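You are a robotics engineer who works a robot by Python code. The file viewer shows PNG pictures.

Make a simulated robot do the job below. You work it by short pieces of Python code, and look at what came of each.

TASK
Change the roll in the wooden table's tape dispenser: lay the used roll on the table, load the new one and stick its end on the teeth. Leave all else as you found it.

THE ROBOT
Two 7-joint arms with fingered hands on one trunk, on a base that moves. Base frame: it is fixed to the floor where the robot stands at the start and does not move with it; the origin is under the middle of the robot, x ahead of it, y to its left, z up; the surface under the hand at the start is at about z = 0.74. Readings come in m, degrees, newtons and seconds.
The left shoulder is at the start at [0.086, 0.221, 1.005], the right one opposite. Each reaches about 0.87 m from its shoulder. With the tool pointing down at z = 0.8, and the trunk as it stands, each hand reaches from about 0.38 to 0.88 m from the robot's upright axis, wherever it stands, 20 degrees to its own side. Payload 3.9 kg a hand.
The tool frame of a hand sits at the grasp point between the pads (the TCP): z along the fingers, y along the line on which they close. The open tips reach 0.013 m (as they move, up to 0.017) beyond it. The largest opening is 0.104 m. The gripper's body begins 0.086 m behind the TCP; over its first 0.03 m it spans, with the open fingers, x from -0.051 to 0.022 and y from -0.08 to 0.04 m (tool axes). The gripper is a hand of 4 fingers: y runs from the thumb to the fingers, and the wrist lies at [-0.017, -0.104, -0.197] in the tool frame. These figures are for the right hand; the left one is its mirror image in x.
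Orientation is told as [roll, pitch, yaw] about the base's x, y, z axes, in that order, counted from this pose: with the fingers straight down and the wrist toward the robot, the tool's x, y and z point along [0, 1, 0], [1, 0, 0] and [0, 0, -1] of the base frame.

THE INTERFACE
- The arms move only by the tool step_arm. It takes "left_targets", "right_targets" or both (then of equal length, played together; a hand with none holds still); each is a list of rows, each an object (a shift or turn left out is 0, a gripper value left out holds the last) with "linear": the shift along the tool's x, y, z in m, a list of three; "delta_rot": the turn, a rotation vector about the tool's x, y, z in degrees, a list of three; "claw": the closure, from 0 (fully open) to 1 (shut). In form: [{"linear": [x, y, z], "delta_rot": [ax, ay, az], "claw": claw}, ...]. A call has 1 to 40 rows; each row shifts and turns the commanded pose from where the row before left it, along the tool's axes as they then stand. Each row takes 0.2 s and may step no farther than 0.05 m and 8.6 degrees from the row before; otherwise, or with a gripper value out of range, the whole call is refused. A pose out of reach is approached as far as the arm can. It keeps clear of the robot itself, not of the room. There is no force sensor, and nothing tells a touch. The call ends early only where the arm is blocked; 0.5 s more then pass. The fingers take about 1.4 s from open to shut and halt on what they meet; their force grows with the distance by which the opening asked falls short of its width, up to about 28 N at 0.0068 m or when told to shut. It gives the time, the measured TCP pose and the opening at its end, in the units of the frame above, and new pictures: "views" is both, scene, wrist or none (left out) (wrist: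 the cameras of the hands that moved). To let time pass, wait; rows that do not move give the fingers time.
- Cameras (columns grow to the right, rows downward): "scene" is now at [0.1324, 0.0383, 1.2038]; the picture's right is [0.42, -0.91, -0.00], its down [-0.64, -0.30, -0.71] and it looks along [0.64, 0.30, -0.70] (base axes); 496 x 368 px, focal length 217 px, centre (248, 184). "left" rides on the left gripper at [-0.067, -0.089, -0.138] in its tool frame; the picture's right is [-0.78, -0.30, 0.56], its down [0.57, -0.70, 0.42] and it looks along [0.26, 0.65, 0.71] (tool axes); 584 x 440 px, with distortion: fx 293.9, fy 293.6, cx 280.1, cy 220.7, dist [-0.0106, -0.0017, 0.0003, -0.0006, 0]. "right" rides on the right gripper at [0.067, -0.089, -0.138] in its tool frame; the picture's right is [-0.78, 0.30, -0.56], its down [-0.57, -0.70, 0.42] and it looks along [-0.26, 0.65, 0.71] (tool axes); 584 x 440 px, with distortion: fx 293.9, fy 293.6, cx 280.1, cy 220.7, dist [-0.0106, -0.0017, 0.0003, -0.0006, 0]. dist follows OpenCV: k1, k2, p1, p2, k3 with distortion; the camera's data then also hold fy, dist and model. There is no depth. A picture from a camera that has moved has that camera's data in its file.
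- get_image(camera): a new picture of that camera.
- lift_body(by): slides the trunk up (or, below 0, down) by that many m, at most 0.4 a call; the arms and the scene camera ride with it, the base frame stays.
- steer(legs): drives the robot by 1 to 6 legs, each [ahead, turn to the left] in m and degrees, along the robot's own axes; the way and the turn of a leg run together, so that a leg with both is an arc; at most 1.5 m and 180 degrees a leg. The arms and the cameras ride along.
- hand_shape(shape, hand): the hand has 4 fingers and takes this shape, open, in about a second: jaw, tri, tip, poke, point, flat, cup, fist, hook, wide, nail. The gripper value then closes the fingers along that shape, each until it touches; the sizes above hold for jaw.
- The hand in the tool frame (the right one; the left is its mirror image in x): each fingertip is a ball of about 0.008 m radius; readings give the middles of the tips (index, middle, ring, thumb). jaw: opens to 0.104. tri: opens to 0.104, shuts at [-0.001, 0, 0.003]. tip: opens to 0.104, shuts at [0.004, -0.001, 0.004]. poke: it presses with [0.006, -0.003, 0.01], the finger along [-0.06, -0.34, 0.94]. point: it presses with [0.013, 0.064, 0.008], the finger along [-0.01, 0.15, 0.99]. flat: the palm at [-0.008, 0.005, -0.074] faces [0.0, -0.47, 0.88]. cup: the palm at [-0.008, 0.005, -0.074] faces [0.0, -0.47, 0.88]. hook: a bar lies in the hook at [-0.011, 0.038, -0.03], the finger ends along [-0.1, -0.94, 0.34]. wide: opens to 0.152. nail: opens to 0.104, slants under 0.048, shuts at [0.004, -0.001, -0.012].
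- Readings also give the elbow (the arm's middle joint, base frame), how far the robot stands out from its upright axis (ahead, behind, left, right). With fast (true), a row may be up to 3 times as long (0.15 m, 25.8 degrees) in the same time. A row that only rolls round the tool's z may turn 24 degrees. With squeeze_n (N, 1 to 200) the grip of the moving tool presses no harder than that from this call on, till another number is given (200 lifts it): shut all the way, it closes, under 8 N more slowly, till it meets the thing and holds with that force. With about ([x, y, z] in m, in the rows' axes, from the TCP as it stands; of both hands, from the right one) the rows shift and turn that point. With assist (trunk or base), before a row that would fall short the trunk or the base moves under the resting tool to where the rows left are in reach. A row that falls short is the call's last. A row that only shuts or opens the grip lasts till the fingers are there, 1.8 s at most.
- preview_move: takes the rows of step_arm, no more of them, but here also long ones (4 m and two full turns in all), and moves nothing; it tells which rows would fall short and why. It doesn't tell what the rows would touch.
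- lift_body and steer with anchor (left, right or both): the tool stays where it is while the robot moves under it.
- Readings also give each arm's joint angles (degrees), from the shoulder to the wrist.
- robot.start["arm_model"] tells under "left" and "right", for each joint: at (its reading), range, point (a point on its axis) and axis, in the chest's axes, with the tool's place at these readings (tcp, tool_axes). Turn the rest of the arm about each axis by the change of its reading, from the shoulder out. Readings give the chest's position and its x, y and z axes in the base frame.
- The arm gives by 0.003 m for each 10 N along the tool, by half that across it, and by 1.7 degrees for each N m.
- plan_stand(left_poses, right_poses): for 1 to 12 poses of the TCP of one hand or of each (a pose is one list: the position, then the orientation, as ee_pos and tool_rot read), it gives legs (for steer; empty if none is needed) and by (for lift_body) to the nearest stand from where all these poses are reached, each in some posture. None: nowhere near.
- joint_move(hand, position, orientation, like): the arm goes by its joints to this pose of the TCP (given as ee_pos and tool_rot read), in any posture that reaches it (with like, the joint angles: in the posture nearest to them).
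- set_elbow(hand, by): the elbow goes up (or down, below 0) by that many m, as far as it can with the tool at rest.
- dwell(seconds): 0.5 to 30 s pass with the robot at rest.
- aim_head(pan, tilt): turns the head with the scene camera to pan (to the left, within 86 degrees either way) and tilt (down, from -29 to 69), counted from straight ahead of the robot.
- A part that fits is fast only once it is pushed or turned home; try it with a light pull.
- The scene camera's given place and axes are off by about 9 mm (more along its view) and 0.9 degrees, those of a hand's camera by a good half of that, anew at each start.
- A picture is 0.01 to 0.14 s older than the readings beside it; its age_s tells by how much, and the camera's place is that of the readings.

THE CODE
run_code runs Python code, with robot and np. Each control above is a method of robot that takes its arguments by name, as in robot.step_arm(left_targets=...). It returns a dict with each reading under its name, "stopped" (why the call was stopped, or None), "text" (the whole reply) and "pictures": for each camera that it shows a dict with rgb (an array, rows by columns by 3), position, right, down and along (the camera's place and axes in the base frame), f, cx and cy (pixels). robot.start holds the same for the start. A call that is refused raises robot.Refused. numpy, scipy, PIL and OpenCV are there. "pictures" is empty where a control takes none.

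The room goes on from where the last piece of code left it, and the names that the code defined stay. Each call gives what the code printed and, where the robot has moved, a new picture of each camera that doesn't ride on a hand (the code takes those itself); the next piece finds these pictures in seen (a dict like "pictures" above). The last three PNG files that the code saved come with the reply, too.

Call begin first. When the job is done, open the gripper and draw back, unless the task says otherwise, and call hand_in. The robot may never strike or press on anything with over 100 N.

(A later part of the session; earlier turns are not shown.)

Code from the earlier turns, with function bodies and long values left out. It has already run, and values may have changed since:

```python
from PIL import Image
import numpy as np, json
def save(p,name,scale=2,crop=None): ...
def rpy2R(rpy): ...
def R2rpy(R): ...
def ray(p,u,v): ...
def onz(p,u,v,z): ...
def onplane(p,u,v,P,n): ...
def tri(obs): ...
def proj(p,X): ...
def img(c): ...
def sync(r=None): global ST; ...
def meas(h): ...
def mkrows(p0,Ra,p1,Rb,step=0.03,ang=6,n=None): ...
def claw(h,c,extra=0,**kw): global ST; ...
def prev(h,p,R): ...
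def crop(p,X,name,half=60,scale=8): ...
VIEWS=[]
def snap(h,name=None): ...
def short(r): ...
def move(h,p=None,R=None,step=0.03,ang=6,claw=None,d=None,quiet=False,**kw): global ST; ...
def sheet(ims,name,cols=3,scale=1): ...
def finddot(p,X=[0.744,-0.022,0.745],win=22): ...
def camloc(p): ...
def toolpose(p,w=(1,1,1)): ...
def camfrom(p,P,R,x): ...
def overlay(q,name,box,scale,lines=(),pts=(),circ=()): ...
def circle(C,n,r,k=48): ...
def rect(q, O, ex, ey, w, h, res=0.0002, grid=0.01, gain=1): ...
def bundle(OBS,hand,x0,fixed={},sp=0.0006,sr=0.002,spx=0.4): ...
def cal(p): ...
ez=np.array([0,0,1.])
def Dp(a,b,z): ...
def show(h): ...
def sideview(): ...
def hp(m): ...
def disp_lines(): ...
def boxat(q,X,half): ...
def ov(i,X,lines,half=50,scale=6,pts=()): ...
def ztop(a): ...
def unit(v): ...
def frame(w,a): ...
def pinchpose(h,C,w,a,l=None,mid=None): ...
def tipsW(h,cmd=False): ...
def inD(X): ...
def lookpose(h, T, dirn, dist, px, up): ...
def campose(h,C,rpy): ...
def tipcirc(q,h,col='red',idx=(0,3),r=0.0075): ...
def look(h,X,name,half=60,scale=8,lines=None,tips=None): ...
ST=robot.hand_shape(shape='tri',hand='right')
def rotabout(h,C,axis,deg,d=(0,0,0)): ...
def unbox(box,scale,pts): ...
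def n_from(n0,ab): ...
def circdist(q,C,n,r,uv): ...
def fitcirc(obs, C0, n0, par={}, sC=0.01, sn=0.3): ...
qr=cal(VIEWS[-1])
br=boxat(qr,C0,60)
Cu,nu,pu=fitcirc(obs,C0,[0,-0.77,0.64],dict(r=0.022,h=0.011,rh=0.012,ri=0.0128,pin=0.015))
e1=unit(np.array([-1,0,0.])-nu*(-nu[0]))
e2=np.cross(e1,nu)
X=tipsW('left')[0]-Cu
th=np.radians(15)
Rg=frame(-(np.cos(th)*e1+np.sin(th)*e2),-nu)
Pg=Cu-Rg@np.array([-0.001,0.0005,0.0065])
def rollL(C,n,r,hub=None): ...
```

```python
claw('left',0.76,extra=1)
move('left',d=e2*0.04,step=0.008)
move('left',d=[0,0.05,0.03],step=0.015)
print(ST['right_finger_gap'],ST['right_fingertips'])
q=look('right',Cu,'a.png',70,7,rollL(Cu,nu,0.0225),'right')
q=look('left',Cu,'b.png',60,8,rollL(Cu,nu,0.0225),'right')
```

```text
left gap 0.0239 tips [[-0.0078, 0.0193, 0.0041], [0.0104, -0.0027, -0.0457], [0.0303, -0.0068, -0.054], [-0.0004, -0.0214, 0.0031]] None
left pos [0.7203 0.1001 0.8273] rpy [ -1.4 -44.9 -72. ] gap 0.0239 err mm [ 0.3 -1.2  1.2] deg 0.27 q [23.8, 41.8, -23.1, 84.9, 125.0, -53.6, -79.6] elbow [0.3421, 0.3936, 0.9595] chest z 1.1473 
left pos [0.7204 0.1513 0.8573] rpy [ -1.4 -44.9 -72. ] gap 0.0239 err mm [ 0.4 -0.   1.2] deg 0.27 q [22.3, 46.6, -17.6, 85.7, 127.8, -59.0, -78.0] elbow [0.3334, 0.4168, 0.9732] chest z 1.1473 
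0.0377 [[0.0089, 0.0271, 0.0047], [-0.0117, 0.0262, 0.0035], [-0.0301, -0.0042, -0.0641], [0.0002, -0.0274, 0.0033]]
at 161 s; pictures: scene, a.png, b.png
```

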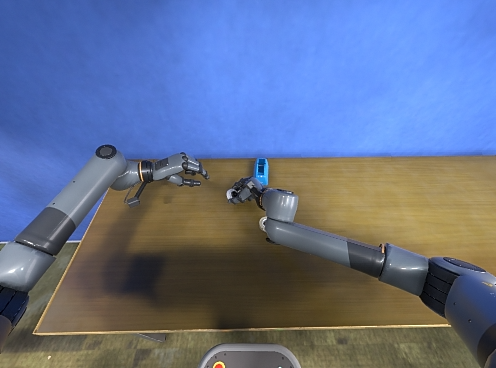

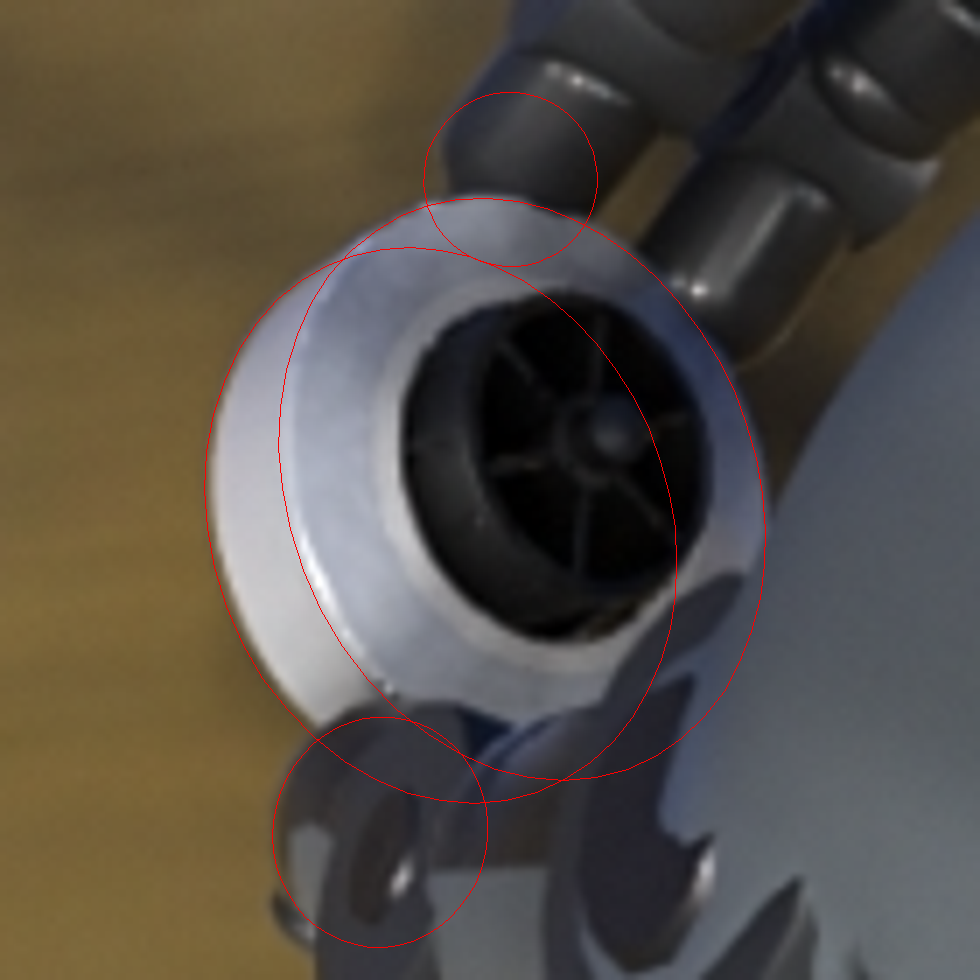

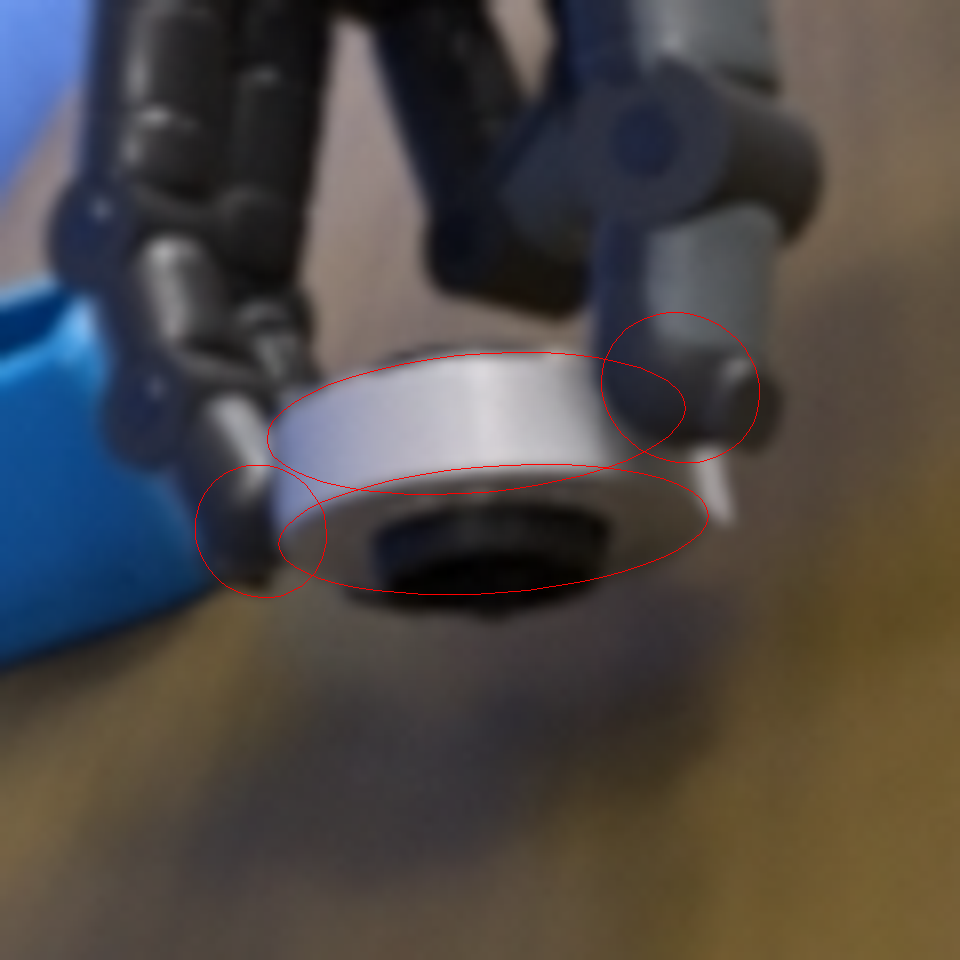

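```python
Pm,Rm=cal(VIEWS[-2])['P'],cal(VIEWS[-2])['R']
Ct=Rm.T@(Cu-Pm);nt=Rm.T@nu;print(Ct,nt)
Rv=rpy2R([0,0,0])
W=np.array([0.70,0.045,0])
move('right',W+[0,0,0.763]-Rv@Ct,Rv,ang=3)
move('left',[0.70,0.19,0.84],[-45,-10,-20],step=0.02,ang=5)
move('left',[0.715,0.135,0.80],[-45,-10,-20],step=0.02)
def heldC(h,Ct):
    P,R=meas(h);return P+R@Ct
Cn=heldC('right',Ct)
q=look('right',Cn,'a.png',70,7,rollL(Cn,ez,0.0225),'right')
q=look('left',Cn,'b.png',60,8,rollL(Cn,ez,0.0225),'right')
save(q,'c.png',2);print(q['position'])
```

```text
[-0.0007  0.0008  0.0051] [ 0.001  -0.0028 -1.    ]
right pos [0.6996 0.0469 0.7671] rpy [-0.1  0.1  0.4] gap 0.0378 err mm [ 0.4  1.2 -1. ] deg 0.42 q [61.8, 29.2, -86.1, 95.2, 25.9, -71.6, 93.5] elbow [0.4703, -0.2909, 1.04] chest z 1.1475 
left pos [0.7022 0.1895 0.8416] rpy [-45.2 -10.3 -20. ] gap 0.0239 err mm [ 2.2 -0.5  1.6] deg 0.36 q [25.3, 68.1, -36.6, 98.7, 123.5, -34.9, -11.7] elbow [0.3134, 0.4769, 1.0514] chest z 1.1467 
left pos [0.7158 0.1339 0.8001] rpy [-45.2 -10.4 -20.1] gap 0.0239 err mm [ 0.8 -1.1  0.1] deg 0.47 q [30.9, 60.0, -45.7, 95.0, 116.7, -28.7, -8.8] elbow [0.3442, 0.4495, 1.0292] chest z 1.1469 
[0.6244 0.222  0.928 ]
at 169 s; pictures: scene, a.png, b.png, c.png
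```

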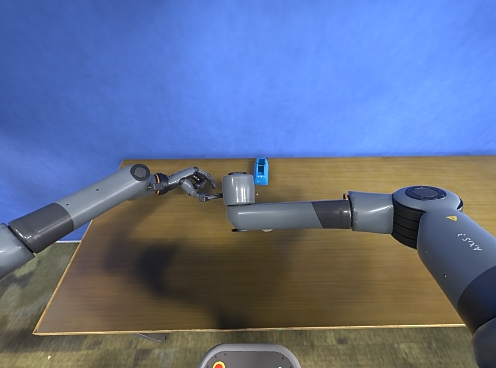

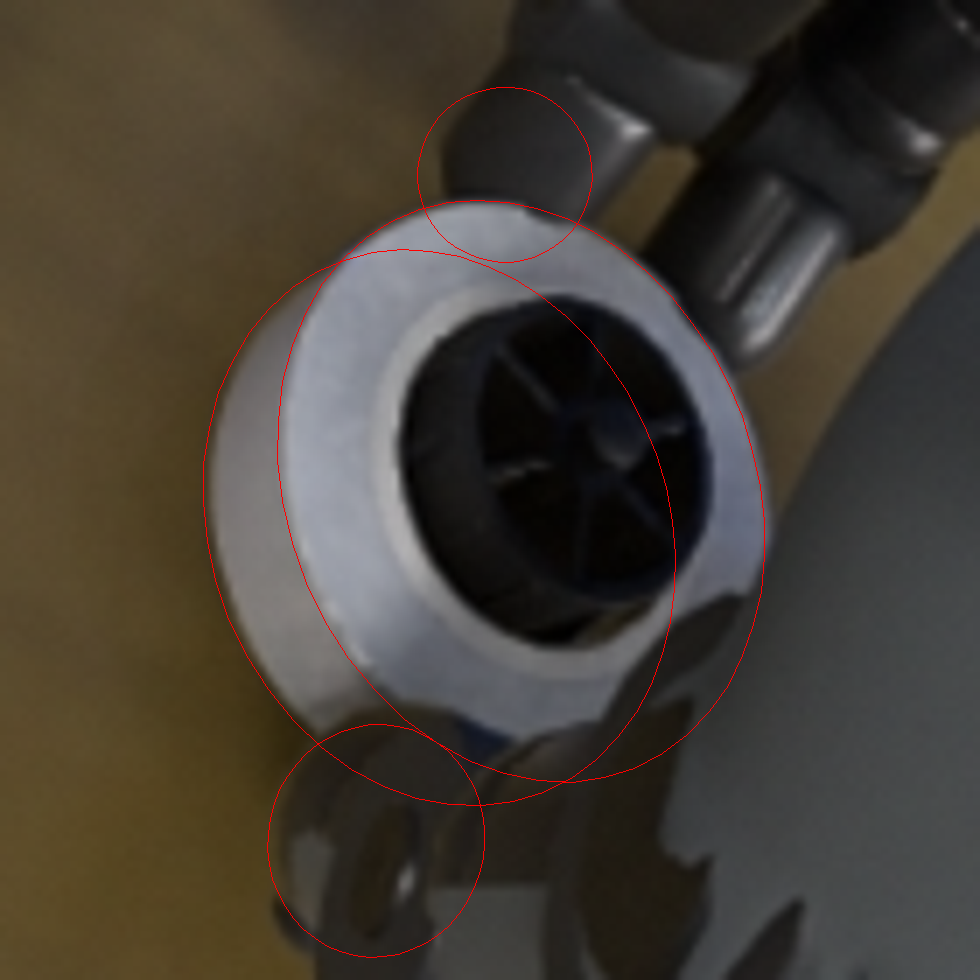

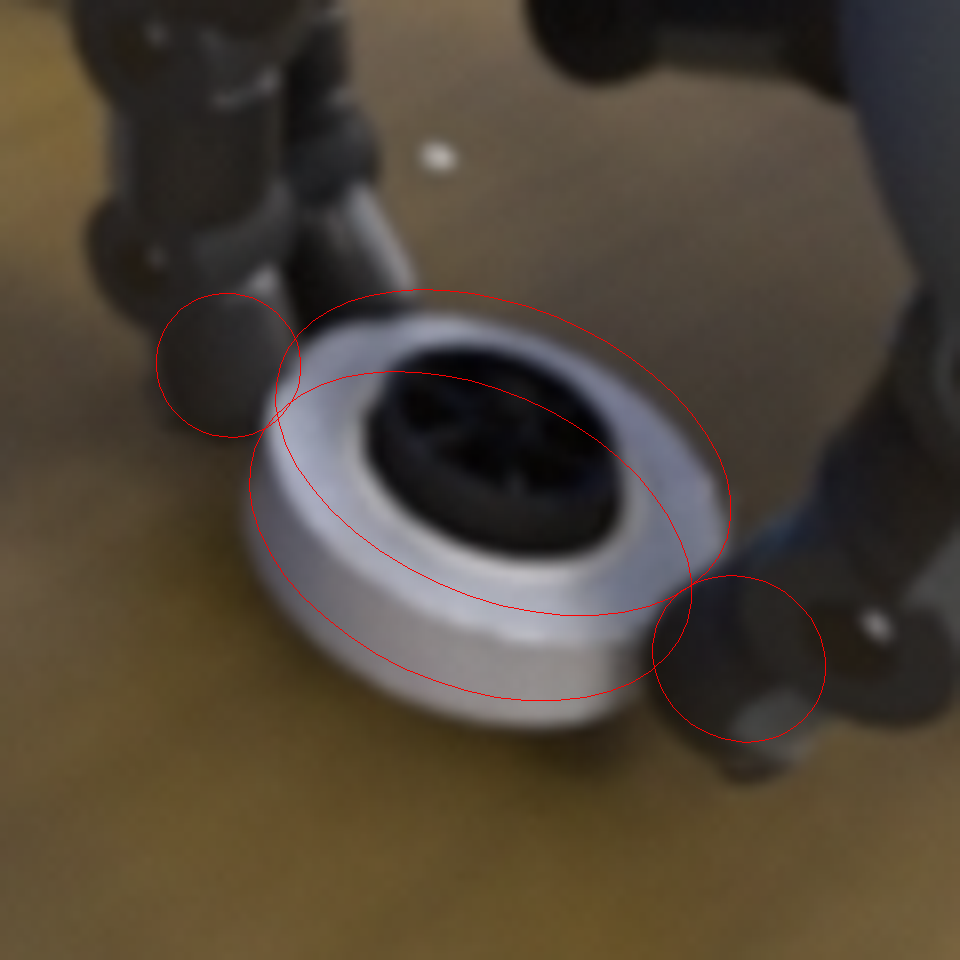

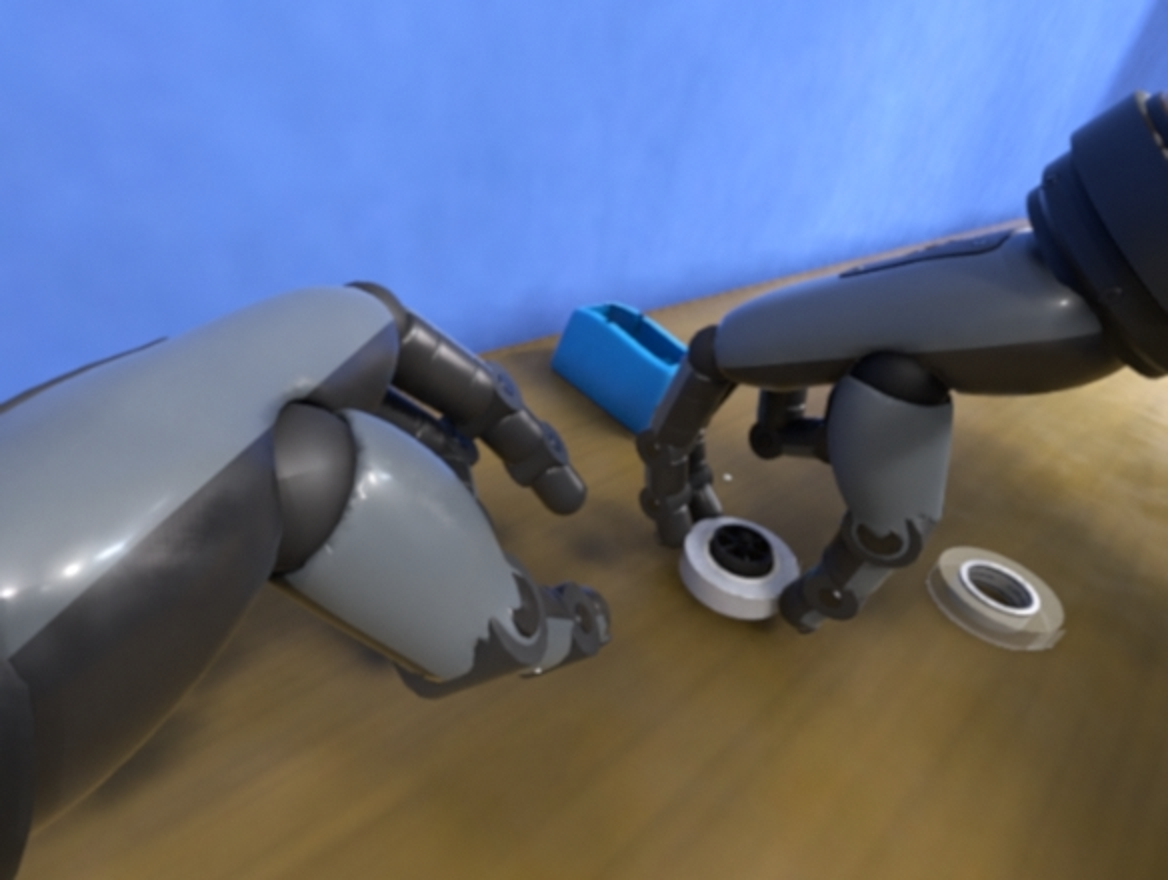

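```python
ims=[];imr=[]
for k in range(4):
    move('right',d=[0,0,-0.003],step=0.0015)
    Cn=heldC('right',Ct);print(Cn,ST['right_fingertips'])
    snap('right');imr.append(ov(-1,Cn,rollL(Cn,ez,0.0225),60,4))
    snap('left');ims.append(ov(-1,[0.70,0.045,0.757],[],48,5))
sheet(imr+ims,'a.png',4)
```

```text
right pos [0.699  0.047  0.7648] rpy [0.  0.1 0.4] gap 0.0381 err mm [-0.2  1.3 -0.3] deg 0.41 q [61.6, 29.1, -86.2, 95.1, 25.6, -71.4, 93.6] elbow [0.4706, -0.29, 1.0368] chest z 1.1468 
[0.6998 0.0463 0.7597] [[0.0089, 0.0271, 0.0047], [-0.0117, 0.0262, 0.0035], [-0.03, -0.0049, -0.0653], [-0.0001, -0.0282, 0.0029]]
right pos [0.6979 0.0466 0.7618] rpy [0.  0.1 0.4] gap 0.0381 err mm [-1.3  0.9 -0.3] deg 0.41 q [61.3, 28.8, -86.4, 94.6, 25.3, -71.2, 93.8] elbow [0.472, -0.2898, 1.0339] chest z 1.1468 
[0.6987 0.0459 0.7567] [[0.0089, 0.0271, 0.0047], [-0.0117, 0.0262, 0.0035], [-0.03, -0.0049, -0.0653], [-0.0001, -0.0282, 0.0029]]
right pos [0.6988 0.0465 0.7594] rpy [0.  0.  0.4] gap 0.0382 err mm [-0.4  0.8  0.3] deg 0.4 q [61.2, 28.7, -86.4, 94.3, 25.1, -71.0, 93.8] elbow [0.4669, -0.2873, 1.0318] chest z 1.1468 
[0.6996 0.0458 0.7543] [[0.0088, 0.026, 0.0039], [-0.0117, 0.0262, 0.0035], [-0.03, -0.0049, -0.0653], [-0.0001, -0.0282, 0.0029]]
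right pos [0.6997 0.048  0.76  ] rpy [ 0.1 -0.2  0.4] gap 0.0383 err mm [0.5 2.3 3.9] deg 0.46 q [61.1, 28.6, -86.4, 94.1, 24.9, -70.7, 93.8] elbow [0.4688, -0.2871, 1.0337] chest z 1.1468 
[0.7005 0.0473 0.7549] [[0.0088, 0.026, 0.0039], [-0.0117, 0.0262, 0.0035], [-0.03, -0.0049, -0.0653], [-0.0001, -0.0282, 0.0029]]
at 171 s; pictures: scene, a.png
```

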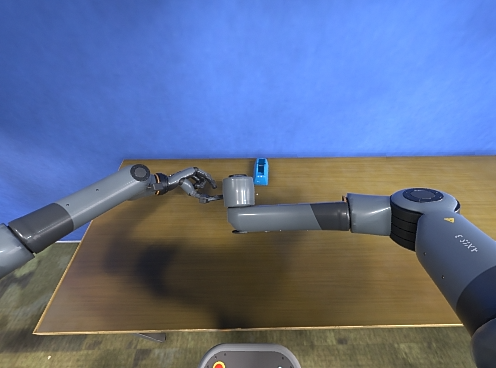

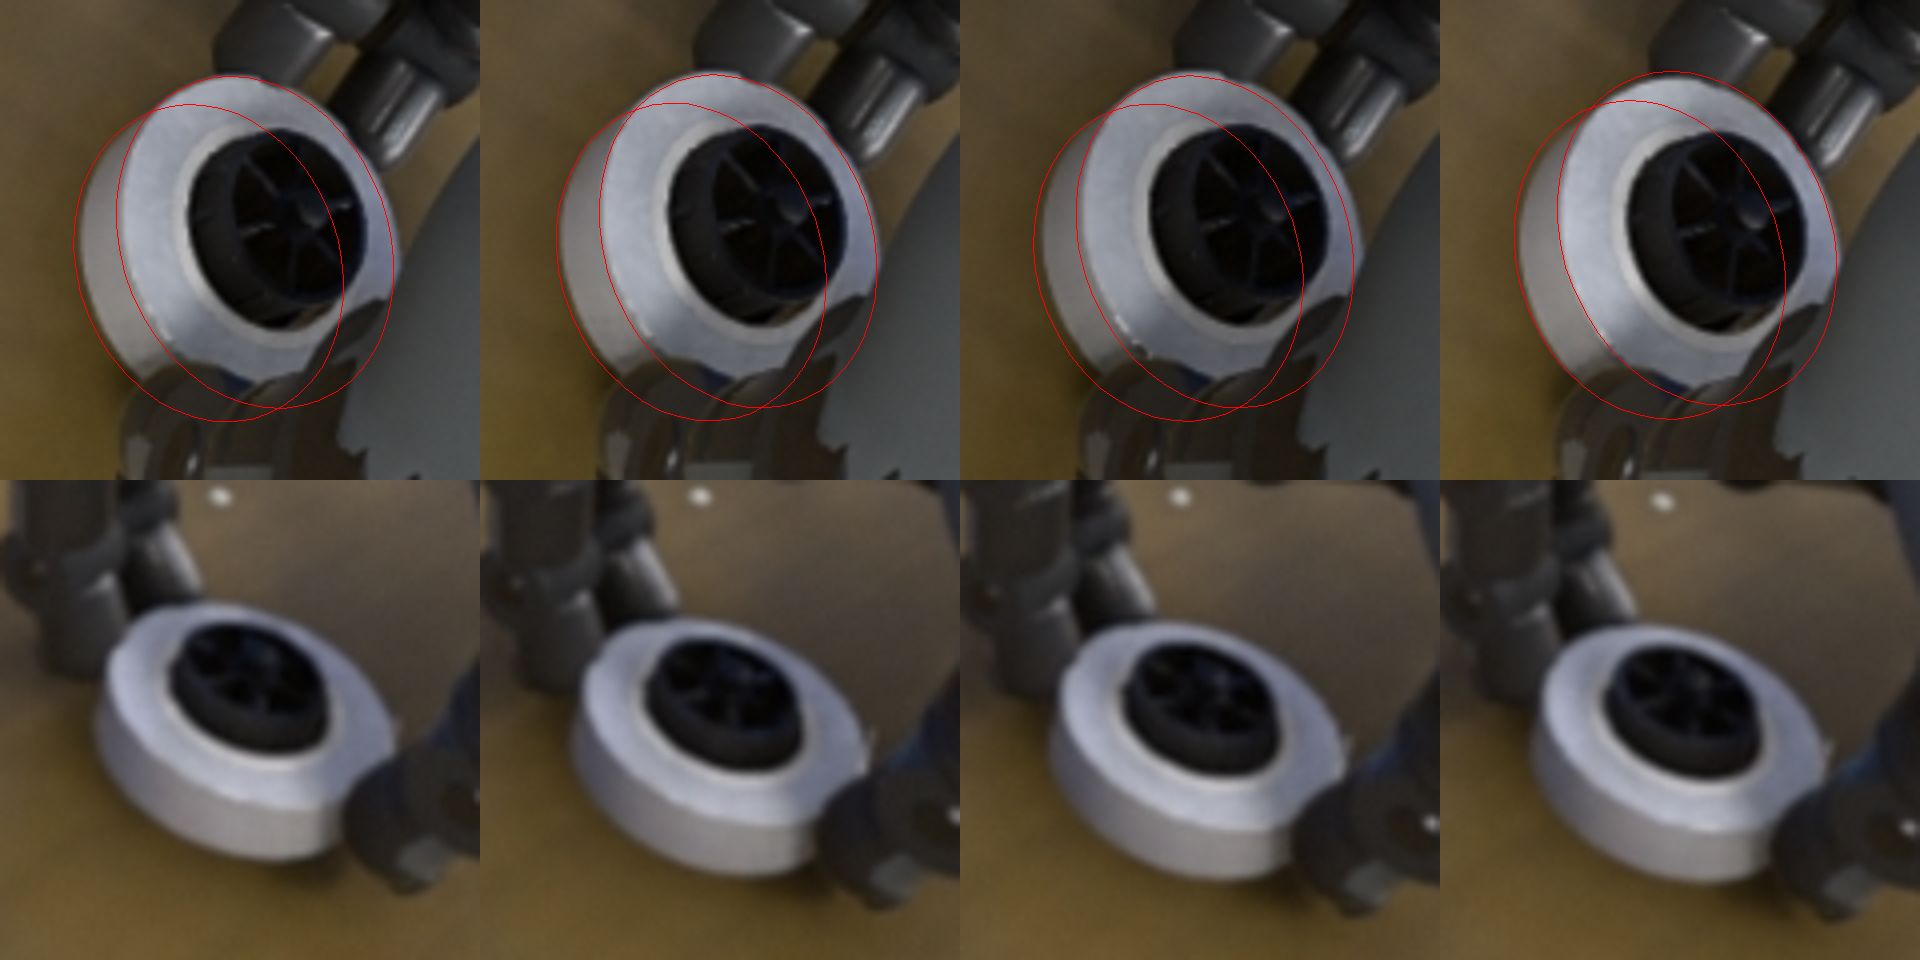

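```python
move('right',d=[0,0,0.012],step=0.004)
move('right',[0.70,0.02,0.86],Rv,step=0.015,quiet=True)
move('left',[0.72,0.16,0.86],[-45,-10,-20],step=0.02)
P,R=np.array([0.70,0.0,0.93]),rpy2R([75,-10,0])
prev('right',P,R)
move('right',P,R,ang=5)
Cn=heldC('right',Ct);nn=meas('right')[1]@nt
q=look('left',Cn,'b.png',60,8,None,None)
save(q,'c.png',2);print(q['position'],Cn,nn)
```

```text
right pos [0.6989 0.0461 0.7666] rpy [0.  0.  0.4] gap 0.0378 err mm [-0.3  0.4 -1.5] deg 0.4 q [61.4, 29.2, -85.7, 95.3, 25.7, -71.7, 93.2] elbow [0.4714, -0.2912, 1.0333] chest z 1.1472 
left pos [0.7227 0.1583 0.8621] rpy [-45.2 -10.1 -20.1] gap 0.0239 err mm [ 2.7 -1.7  2.1] deg 0.26 q [32.4, 66.3, -41.7, 98.8, 118.5, -32.7, -3.7] elbow [0.338, 0.4623, 1.0598] chest z 1.1471 
every row is in reach
right fingertips at the last pose, as now bent (base frame): [[0.724, 0.007, 0.942], [0.727, 0.002, 0.923], [0.698, -0.069, 0.917], [0.671, 0.004, 0.924]]
right pos [0.699  0.0003 0.9286] rpy [74.9 -9.9  0.2] gap 0.0377 err mm [-1.   0.3 -1.4] deg 0.23 q [21.7, 47.6, -48.3, 108.8, 17.7, -1.7, 102.5] elbow [0.3207, -0.4128, 0.9605] chest z 1.1468 
[0.6318 0.2458 0.9897] [0.7001 0.005  0.9268] [-0.0443 -0.9654  0.2571]
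at 179 s; pictures: scene, b.png, c.png
```

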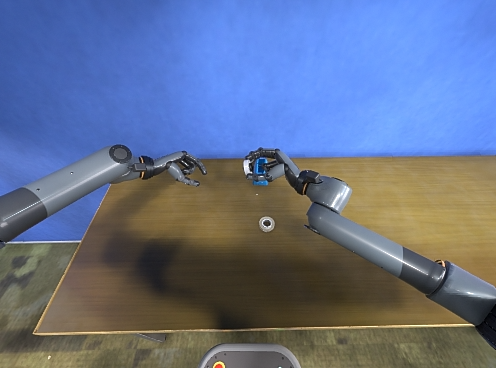

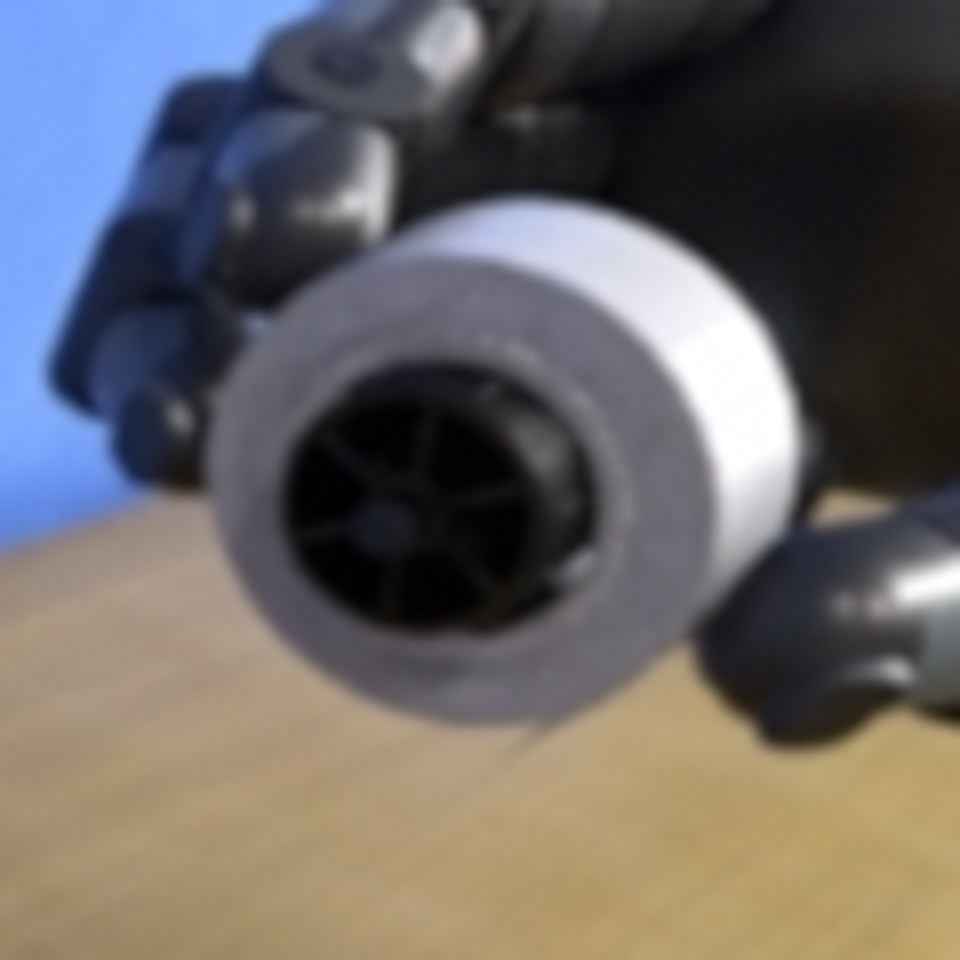

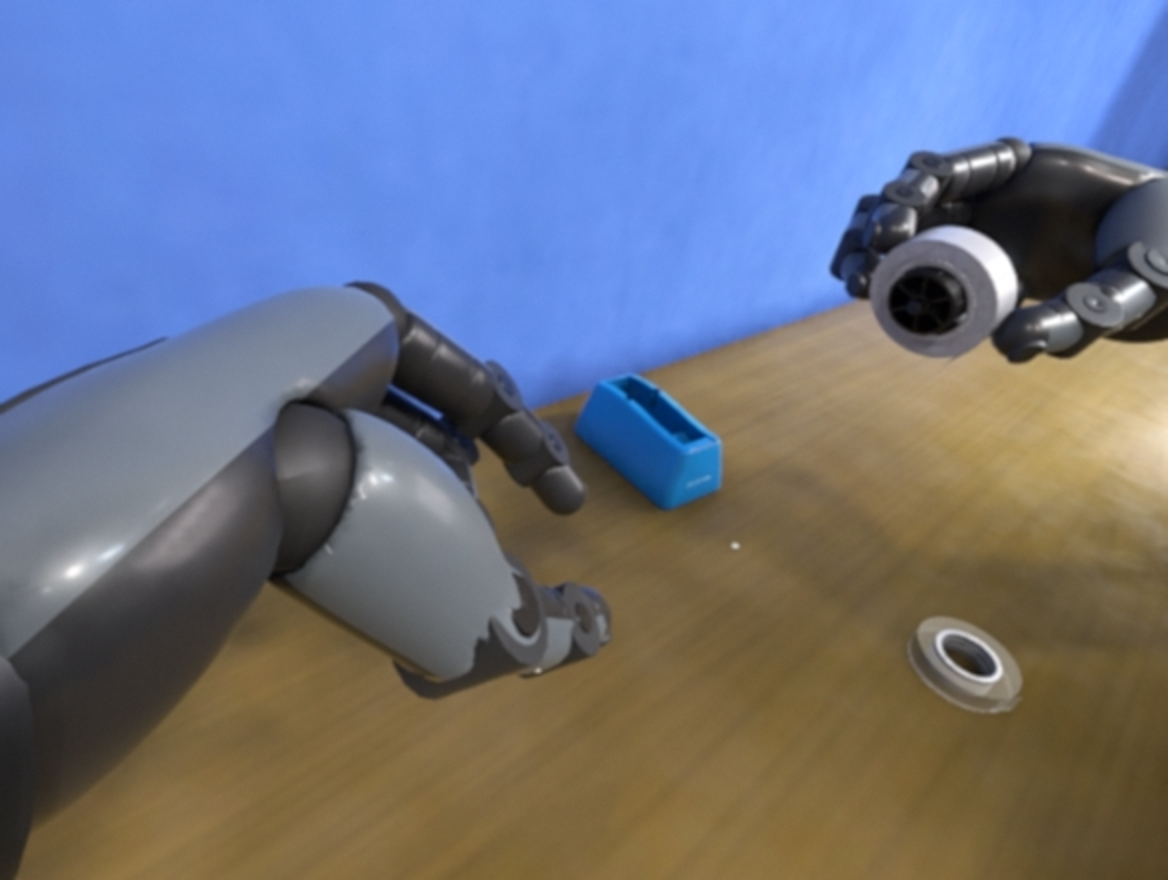

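```python
move('right',[0.685,0.115,0.945],[60,-10,0],step=0.02)
Cn=heldC('right',Ct)
q=look('left',Cn,'a.png',80,6,None,None)
move('right',[0.685,0.125,0.945],[15,-10,0],step=0.02)
Cn=heldC('right',Ct)
q=look('left',Cn,'b.png',80,6,None,None)
im=np.array(Image.open('b.png'));Image.fromarray((255*(im/255.)**0.55).astype(np.uint8)).save('b.png')
im=np.array(Image.open('a.png'));Image.fromarray((255*(im/255.)**0.55).astype(np.uint8)).save('a.png')
```

```text
right pos [0.6832 0.1163 0.9452] rpy [ 59.9 -10.    0.2] gap 0.0379 err mm [-1.8  1.3  0.2] deg 0.21 q [31.5, 32.8, -54.4, 111.5, 6.2, -32.6, 103.3] elbow [0.3749, -0.3451, 0.9427] chest z 1.147 
right pos [0.6837 0.1258 0.944 ] rpy [14.7 -9.9  0.4] gap 0.0379 err mm [-1.3  0.8 -1. ] deg 0.47 q [59.8, 25.2, -66.7, 108.8, 18.8, -82.6, 92.1] elbow [0.4768, -0.2716, 1.0328] chest z 1.1474
at 182 s; pictures: scene, b.png, a.png
```

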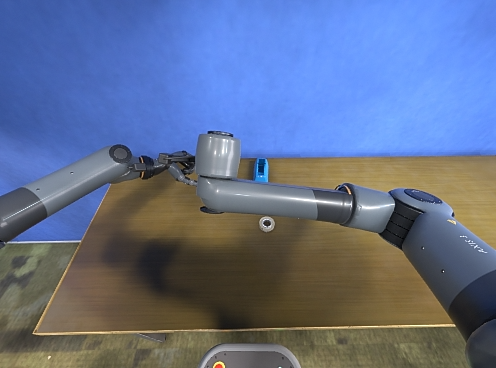

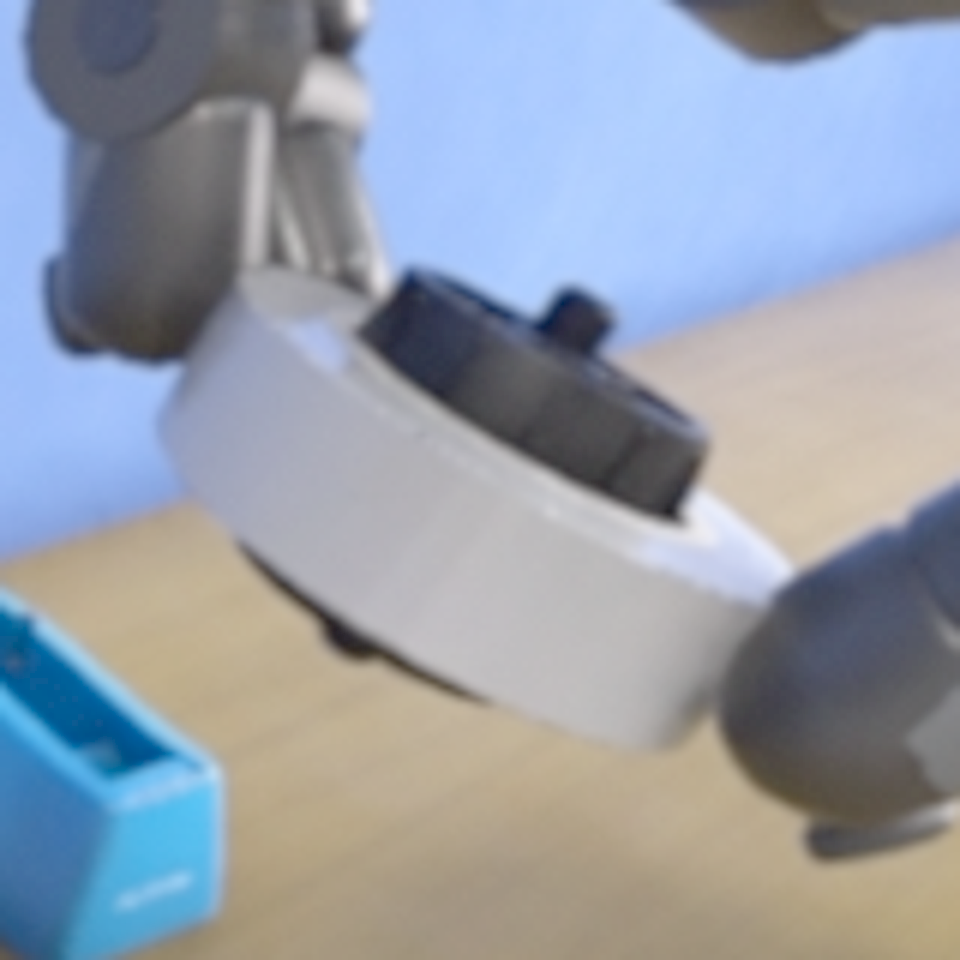

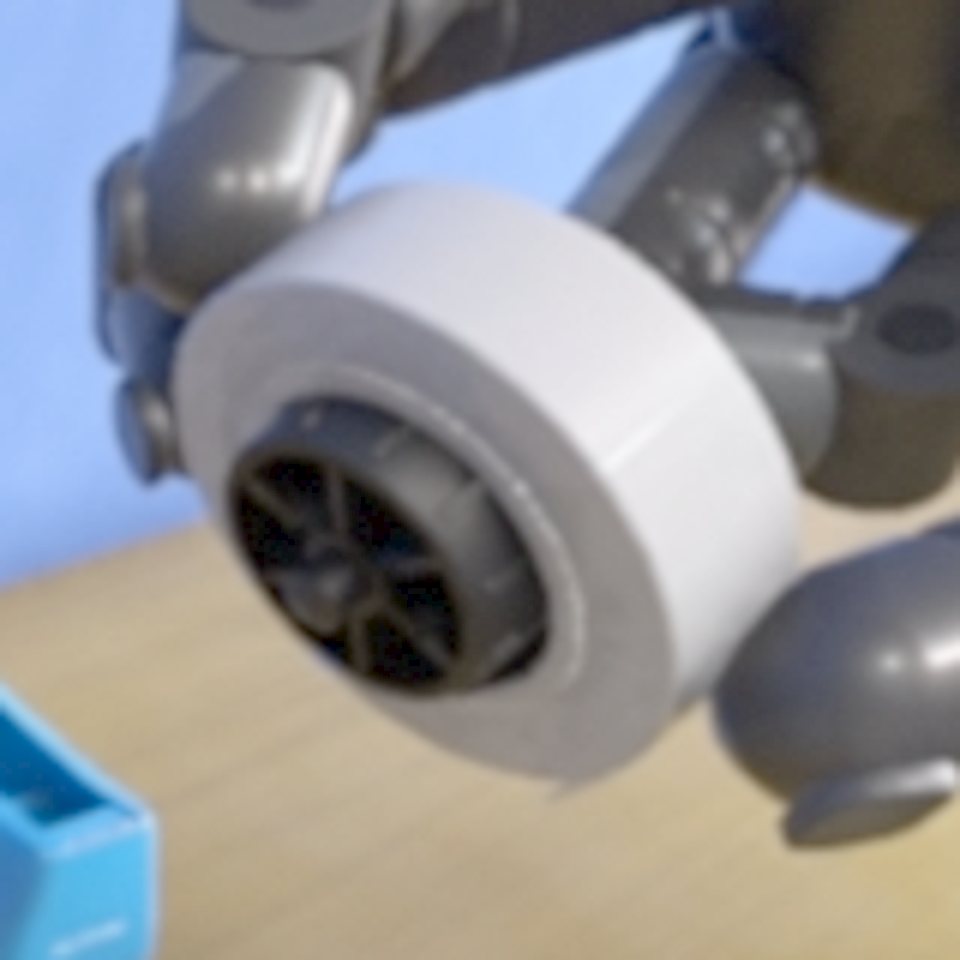

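```python
move('right',[0.69,0.06,0.90],[5,-5,0],step=0.02,quiet=True)
move('right',W+[0,0,0.80]-Rv@Ct,Rv,step=0.02,quiet=True)
move('right',W+[0,0,0.760]-Rv@Ct,Rv,step=0.01)
move('left',[0.725,0.125,0.795],[-55,-15,-20],step=0.02)
claw('right',1.0,extra=2,squeeze_n=18)
ims=[];imr=[]
for k,dz in enumerate([0.0,0.006,0.003,0.003]):
    if dz: move('right',d=[0,0,-dz],step=0.001)
    Cn=heldC('right',Ct);print(Cn,ST['right_fingertips'])
    snap('right');imr.append(ov(-1,Cn,rollL(Cn,ez,0.0225),60,4))
    snap('left');ims.append(ov(-1,[0.70,0.045,0.757],[],48,5))
sheet(imr+ims,'a.png',4)
```

```text
right pos [0.6995 0.0487 0.7625] rpy [0.1 0.  0.2] gap 0.0378 err mm [ 0.3  3.  -2.6] deg 0.22 q [53.1, 26.2, -77.6, 93.5, 19.6, -74.5, 86.5] elbow [0.4528, -0.2875, 0.9975] chest z 1.146 
left pos [0.7268 0.1247 0.7964] rpy [-55.  -15.1 -20.2] gap 0.0239 err mm [ 1.8 -0.3  1.4] deg 0.22 q [26.4, 48.4, -33.8, 81.9, 127.3, -40.7, -25.2] elbow [0.346, 0.4156, 0.9789] chest z 1.146 
right gap 0.0351 tips [[0.0087, 0.0257, 0.0038], [-0.0117, 0.0262, 0.0035], [-0.0299, -0.0044, -0.0639], [-0.0008, -0.0273, 0.0034]] None
[0.7002 0.0478 0.7576] [[0.0087, 0.0257, 0.0038], [-0.0117, 0.0262, 0.0035], [-0.0299, -0.0044, -0.0639], [-0.0008, -0.0273, 0.0034]]
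right pos [0.6986 0.0472 0.7604] rpy [ 0.2 -0.3  0.3] gap 0.0351 err mm [-0.6  1.5  1.3] deg 0.47 q [52.9, 26.1, -77.7, 93.1, 19.2, -74.1, 86.5] elbow [0.451, -0.286, 0.9964] chest z 1.1471 
[0.6994 0.0465 0.7553] [[0.0087, 0.0257, 0.0038], [-0.0109, 0.0247, 0.0029], [-0.03, -0.0044, -0.0652], [-0.0008, -0.0273, 0.0034]]
right pos [0.6987 0.0471 0.76  ] rpy [ 0.2 -0.4  0.3] gap 0.0352 err mm [-0.5  1.4  3.9] deg 0.54 q [52.8, 26.1, -77.7, 93.1, 19.0, -73.9, 86.5] elbow [0.4491, -0.2863, 0.9988] chest z 1.1472 
[0.6995 0.0464 0.7549] [[0.0087, 0.0257, 0.0038], [-0.0109, 0.0247, 0.0029], [-0.03, -0.0044, -0.0652], [-0.0009, -0.0276, 0.0033]]
right pos [0.6986 0.0465 0.7588] rpy [ 0.2 -0.6  0.3] gap 0.0355 err mm [-0.6  0.8  5.7] deg 0.7 q [52.7, 26.0, -77.7, 92.9, 18.7, -73.8, 86.7] elbow [0.4521, -0.2869, 0.9979] chest z 1.1475 
[0.6995 0.0458 0.7537] [[0.0087, 0.0257, 0.0038], [-0.0109, 0.0247, 0.0029], [-0.03, -0.0044, -0.0652], [-0.0009, -0.0276, 0.0033]]
at 192 s; pictures: scene, a.png
```

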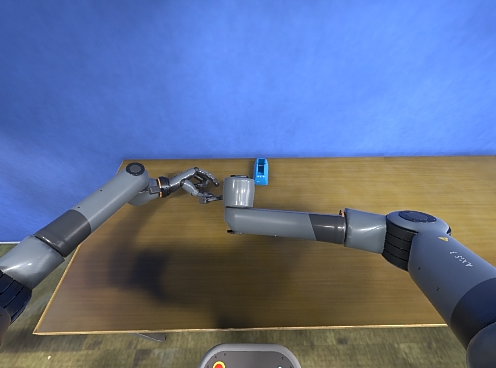

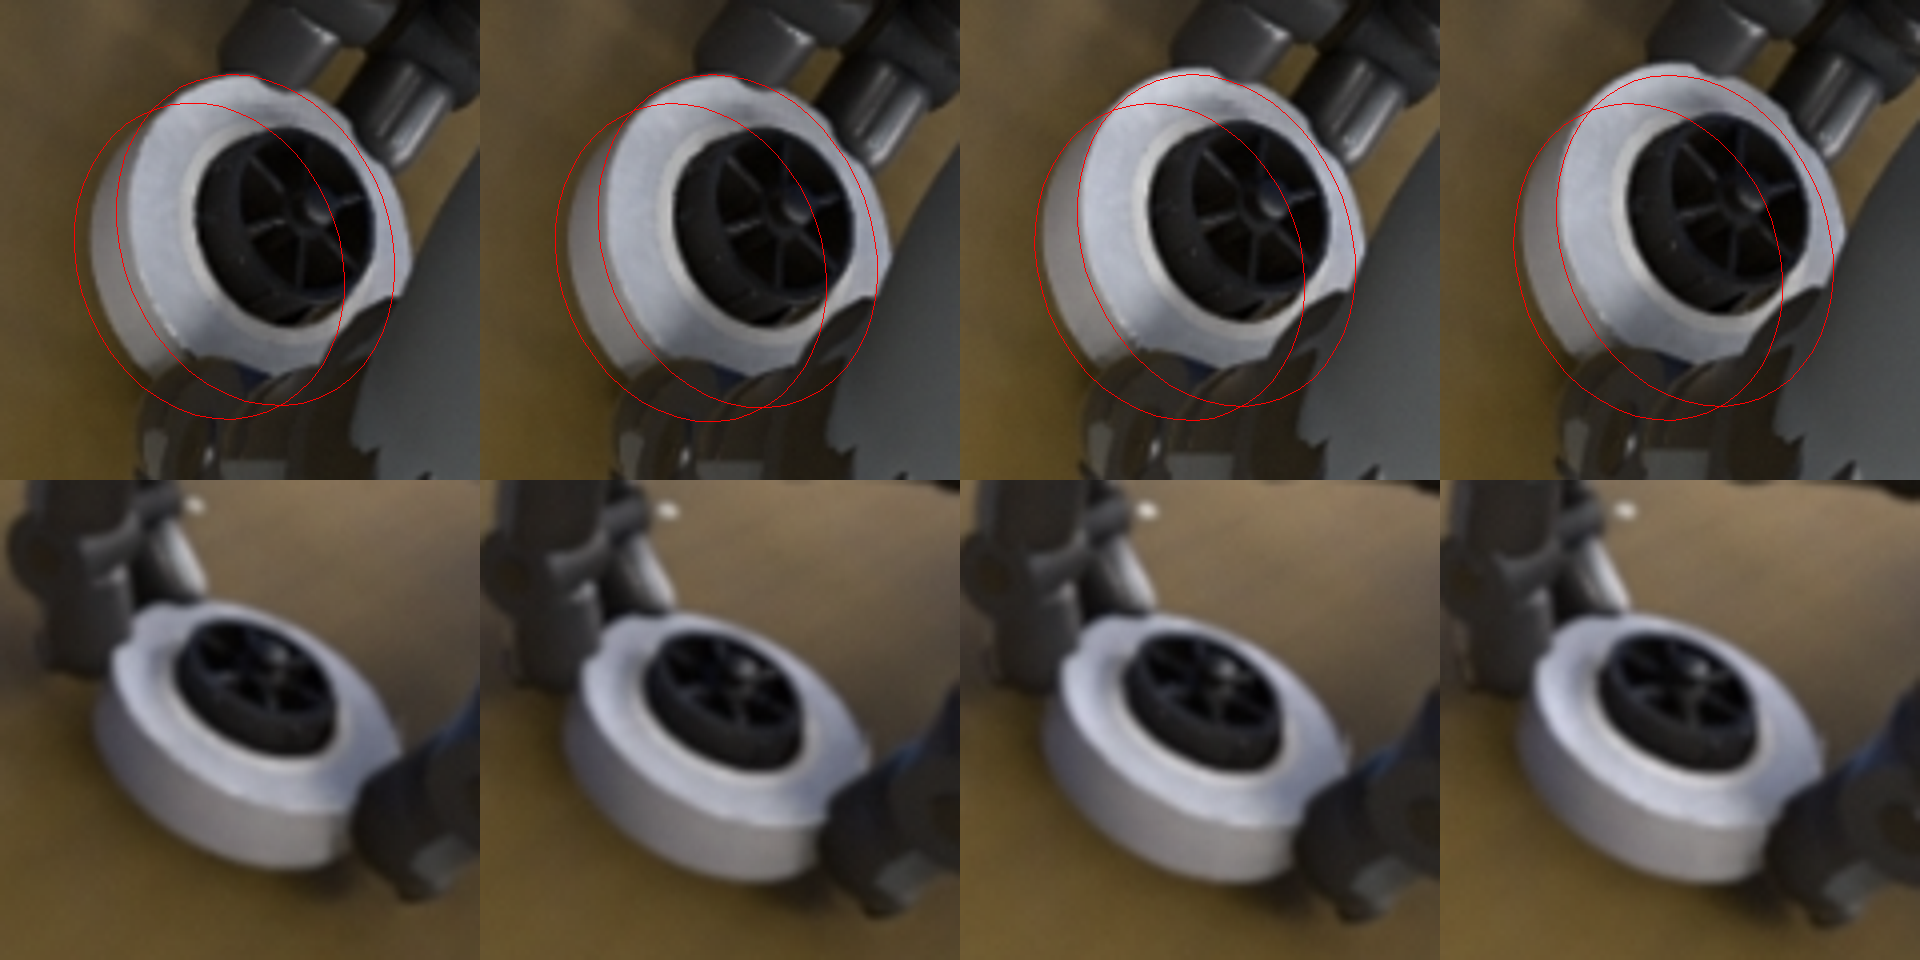

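```python
ims=[];imr=[]
for k,dz in enumerate([0.0,0.003]):
    if dz: move('right',d=[0,0,-dz],step=0.001)
    ST=robot.dwell(seconds=1.5);show('right')
    Cn=heldC('right',Ct);print(Cn,ST['right_fingertips'])
    snap('right');imr.append(ov(-1,Cn,rollL(Cn,ez,0.0225),60,6))
    snap('left');ims.append(ov(-1,[0.70,0.045,0.757],[],45,8))
sheet(imr+ims,'a.png',2)
```

```text
right pos [0.6985 0.0464 0.7588] rpy [ 0.2 -0.6  0.3] gap 0.0352 err mm [-0.7  0.7  5.7] deg 0.7 q [52.7, 26.0, -77.7, 92.9, 18.7, -73.8, 86.7] elbow [0.4521, -0.2869, 0.9979] chest z 1.1475 
[0.6994 0.0457 0.7537] [[0.0087, 0.0257, 0.0038], [-0.011, 0.0264, 0.0032], [-0.03, -0.0044, -0.0652], [-0.0009, -0.0276, 0.0033]]
right pos [0.7007 0.0475 0.7577] rpy [ 0.3 -0.7  0.3] gap 0.0352 err mm [1.5 1.8 7.6] deg 0.82 q [52.5, 25.8, -77.9, 92.5, 18.4, -73.4, 86.8] elbow [0.4468, -0.2885, 0.9976] chest z 1.1475 
right pos [0.7005 0.0475 0.7573] rpy [ 0.3 -0.7  0.3] gap 0.0361 err mm [1.3 1.8 7.2] deg 0.82 q [52.5, 25.8, -77.9, 92.5, 18.3, -73.4, 86.8] elbow [0.4468, -0.2885, 0.9976] chest z 1.1475 
[0.7014 0.0468 0.7522] [[0.0087, 0.0257, 0.0038], [-0.011, 0.0264, 0.0032], [-0.03, -0.0044, -0.0652], [-0.0009, -0.0276, 0.0033]]
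at 196 s; pictures: scene, a.png
```

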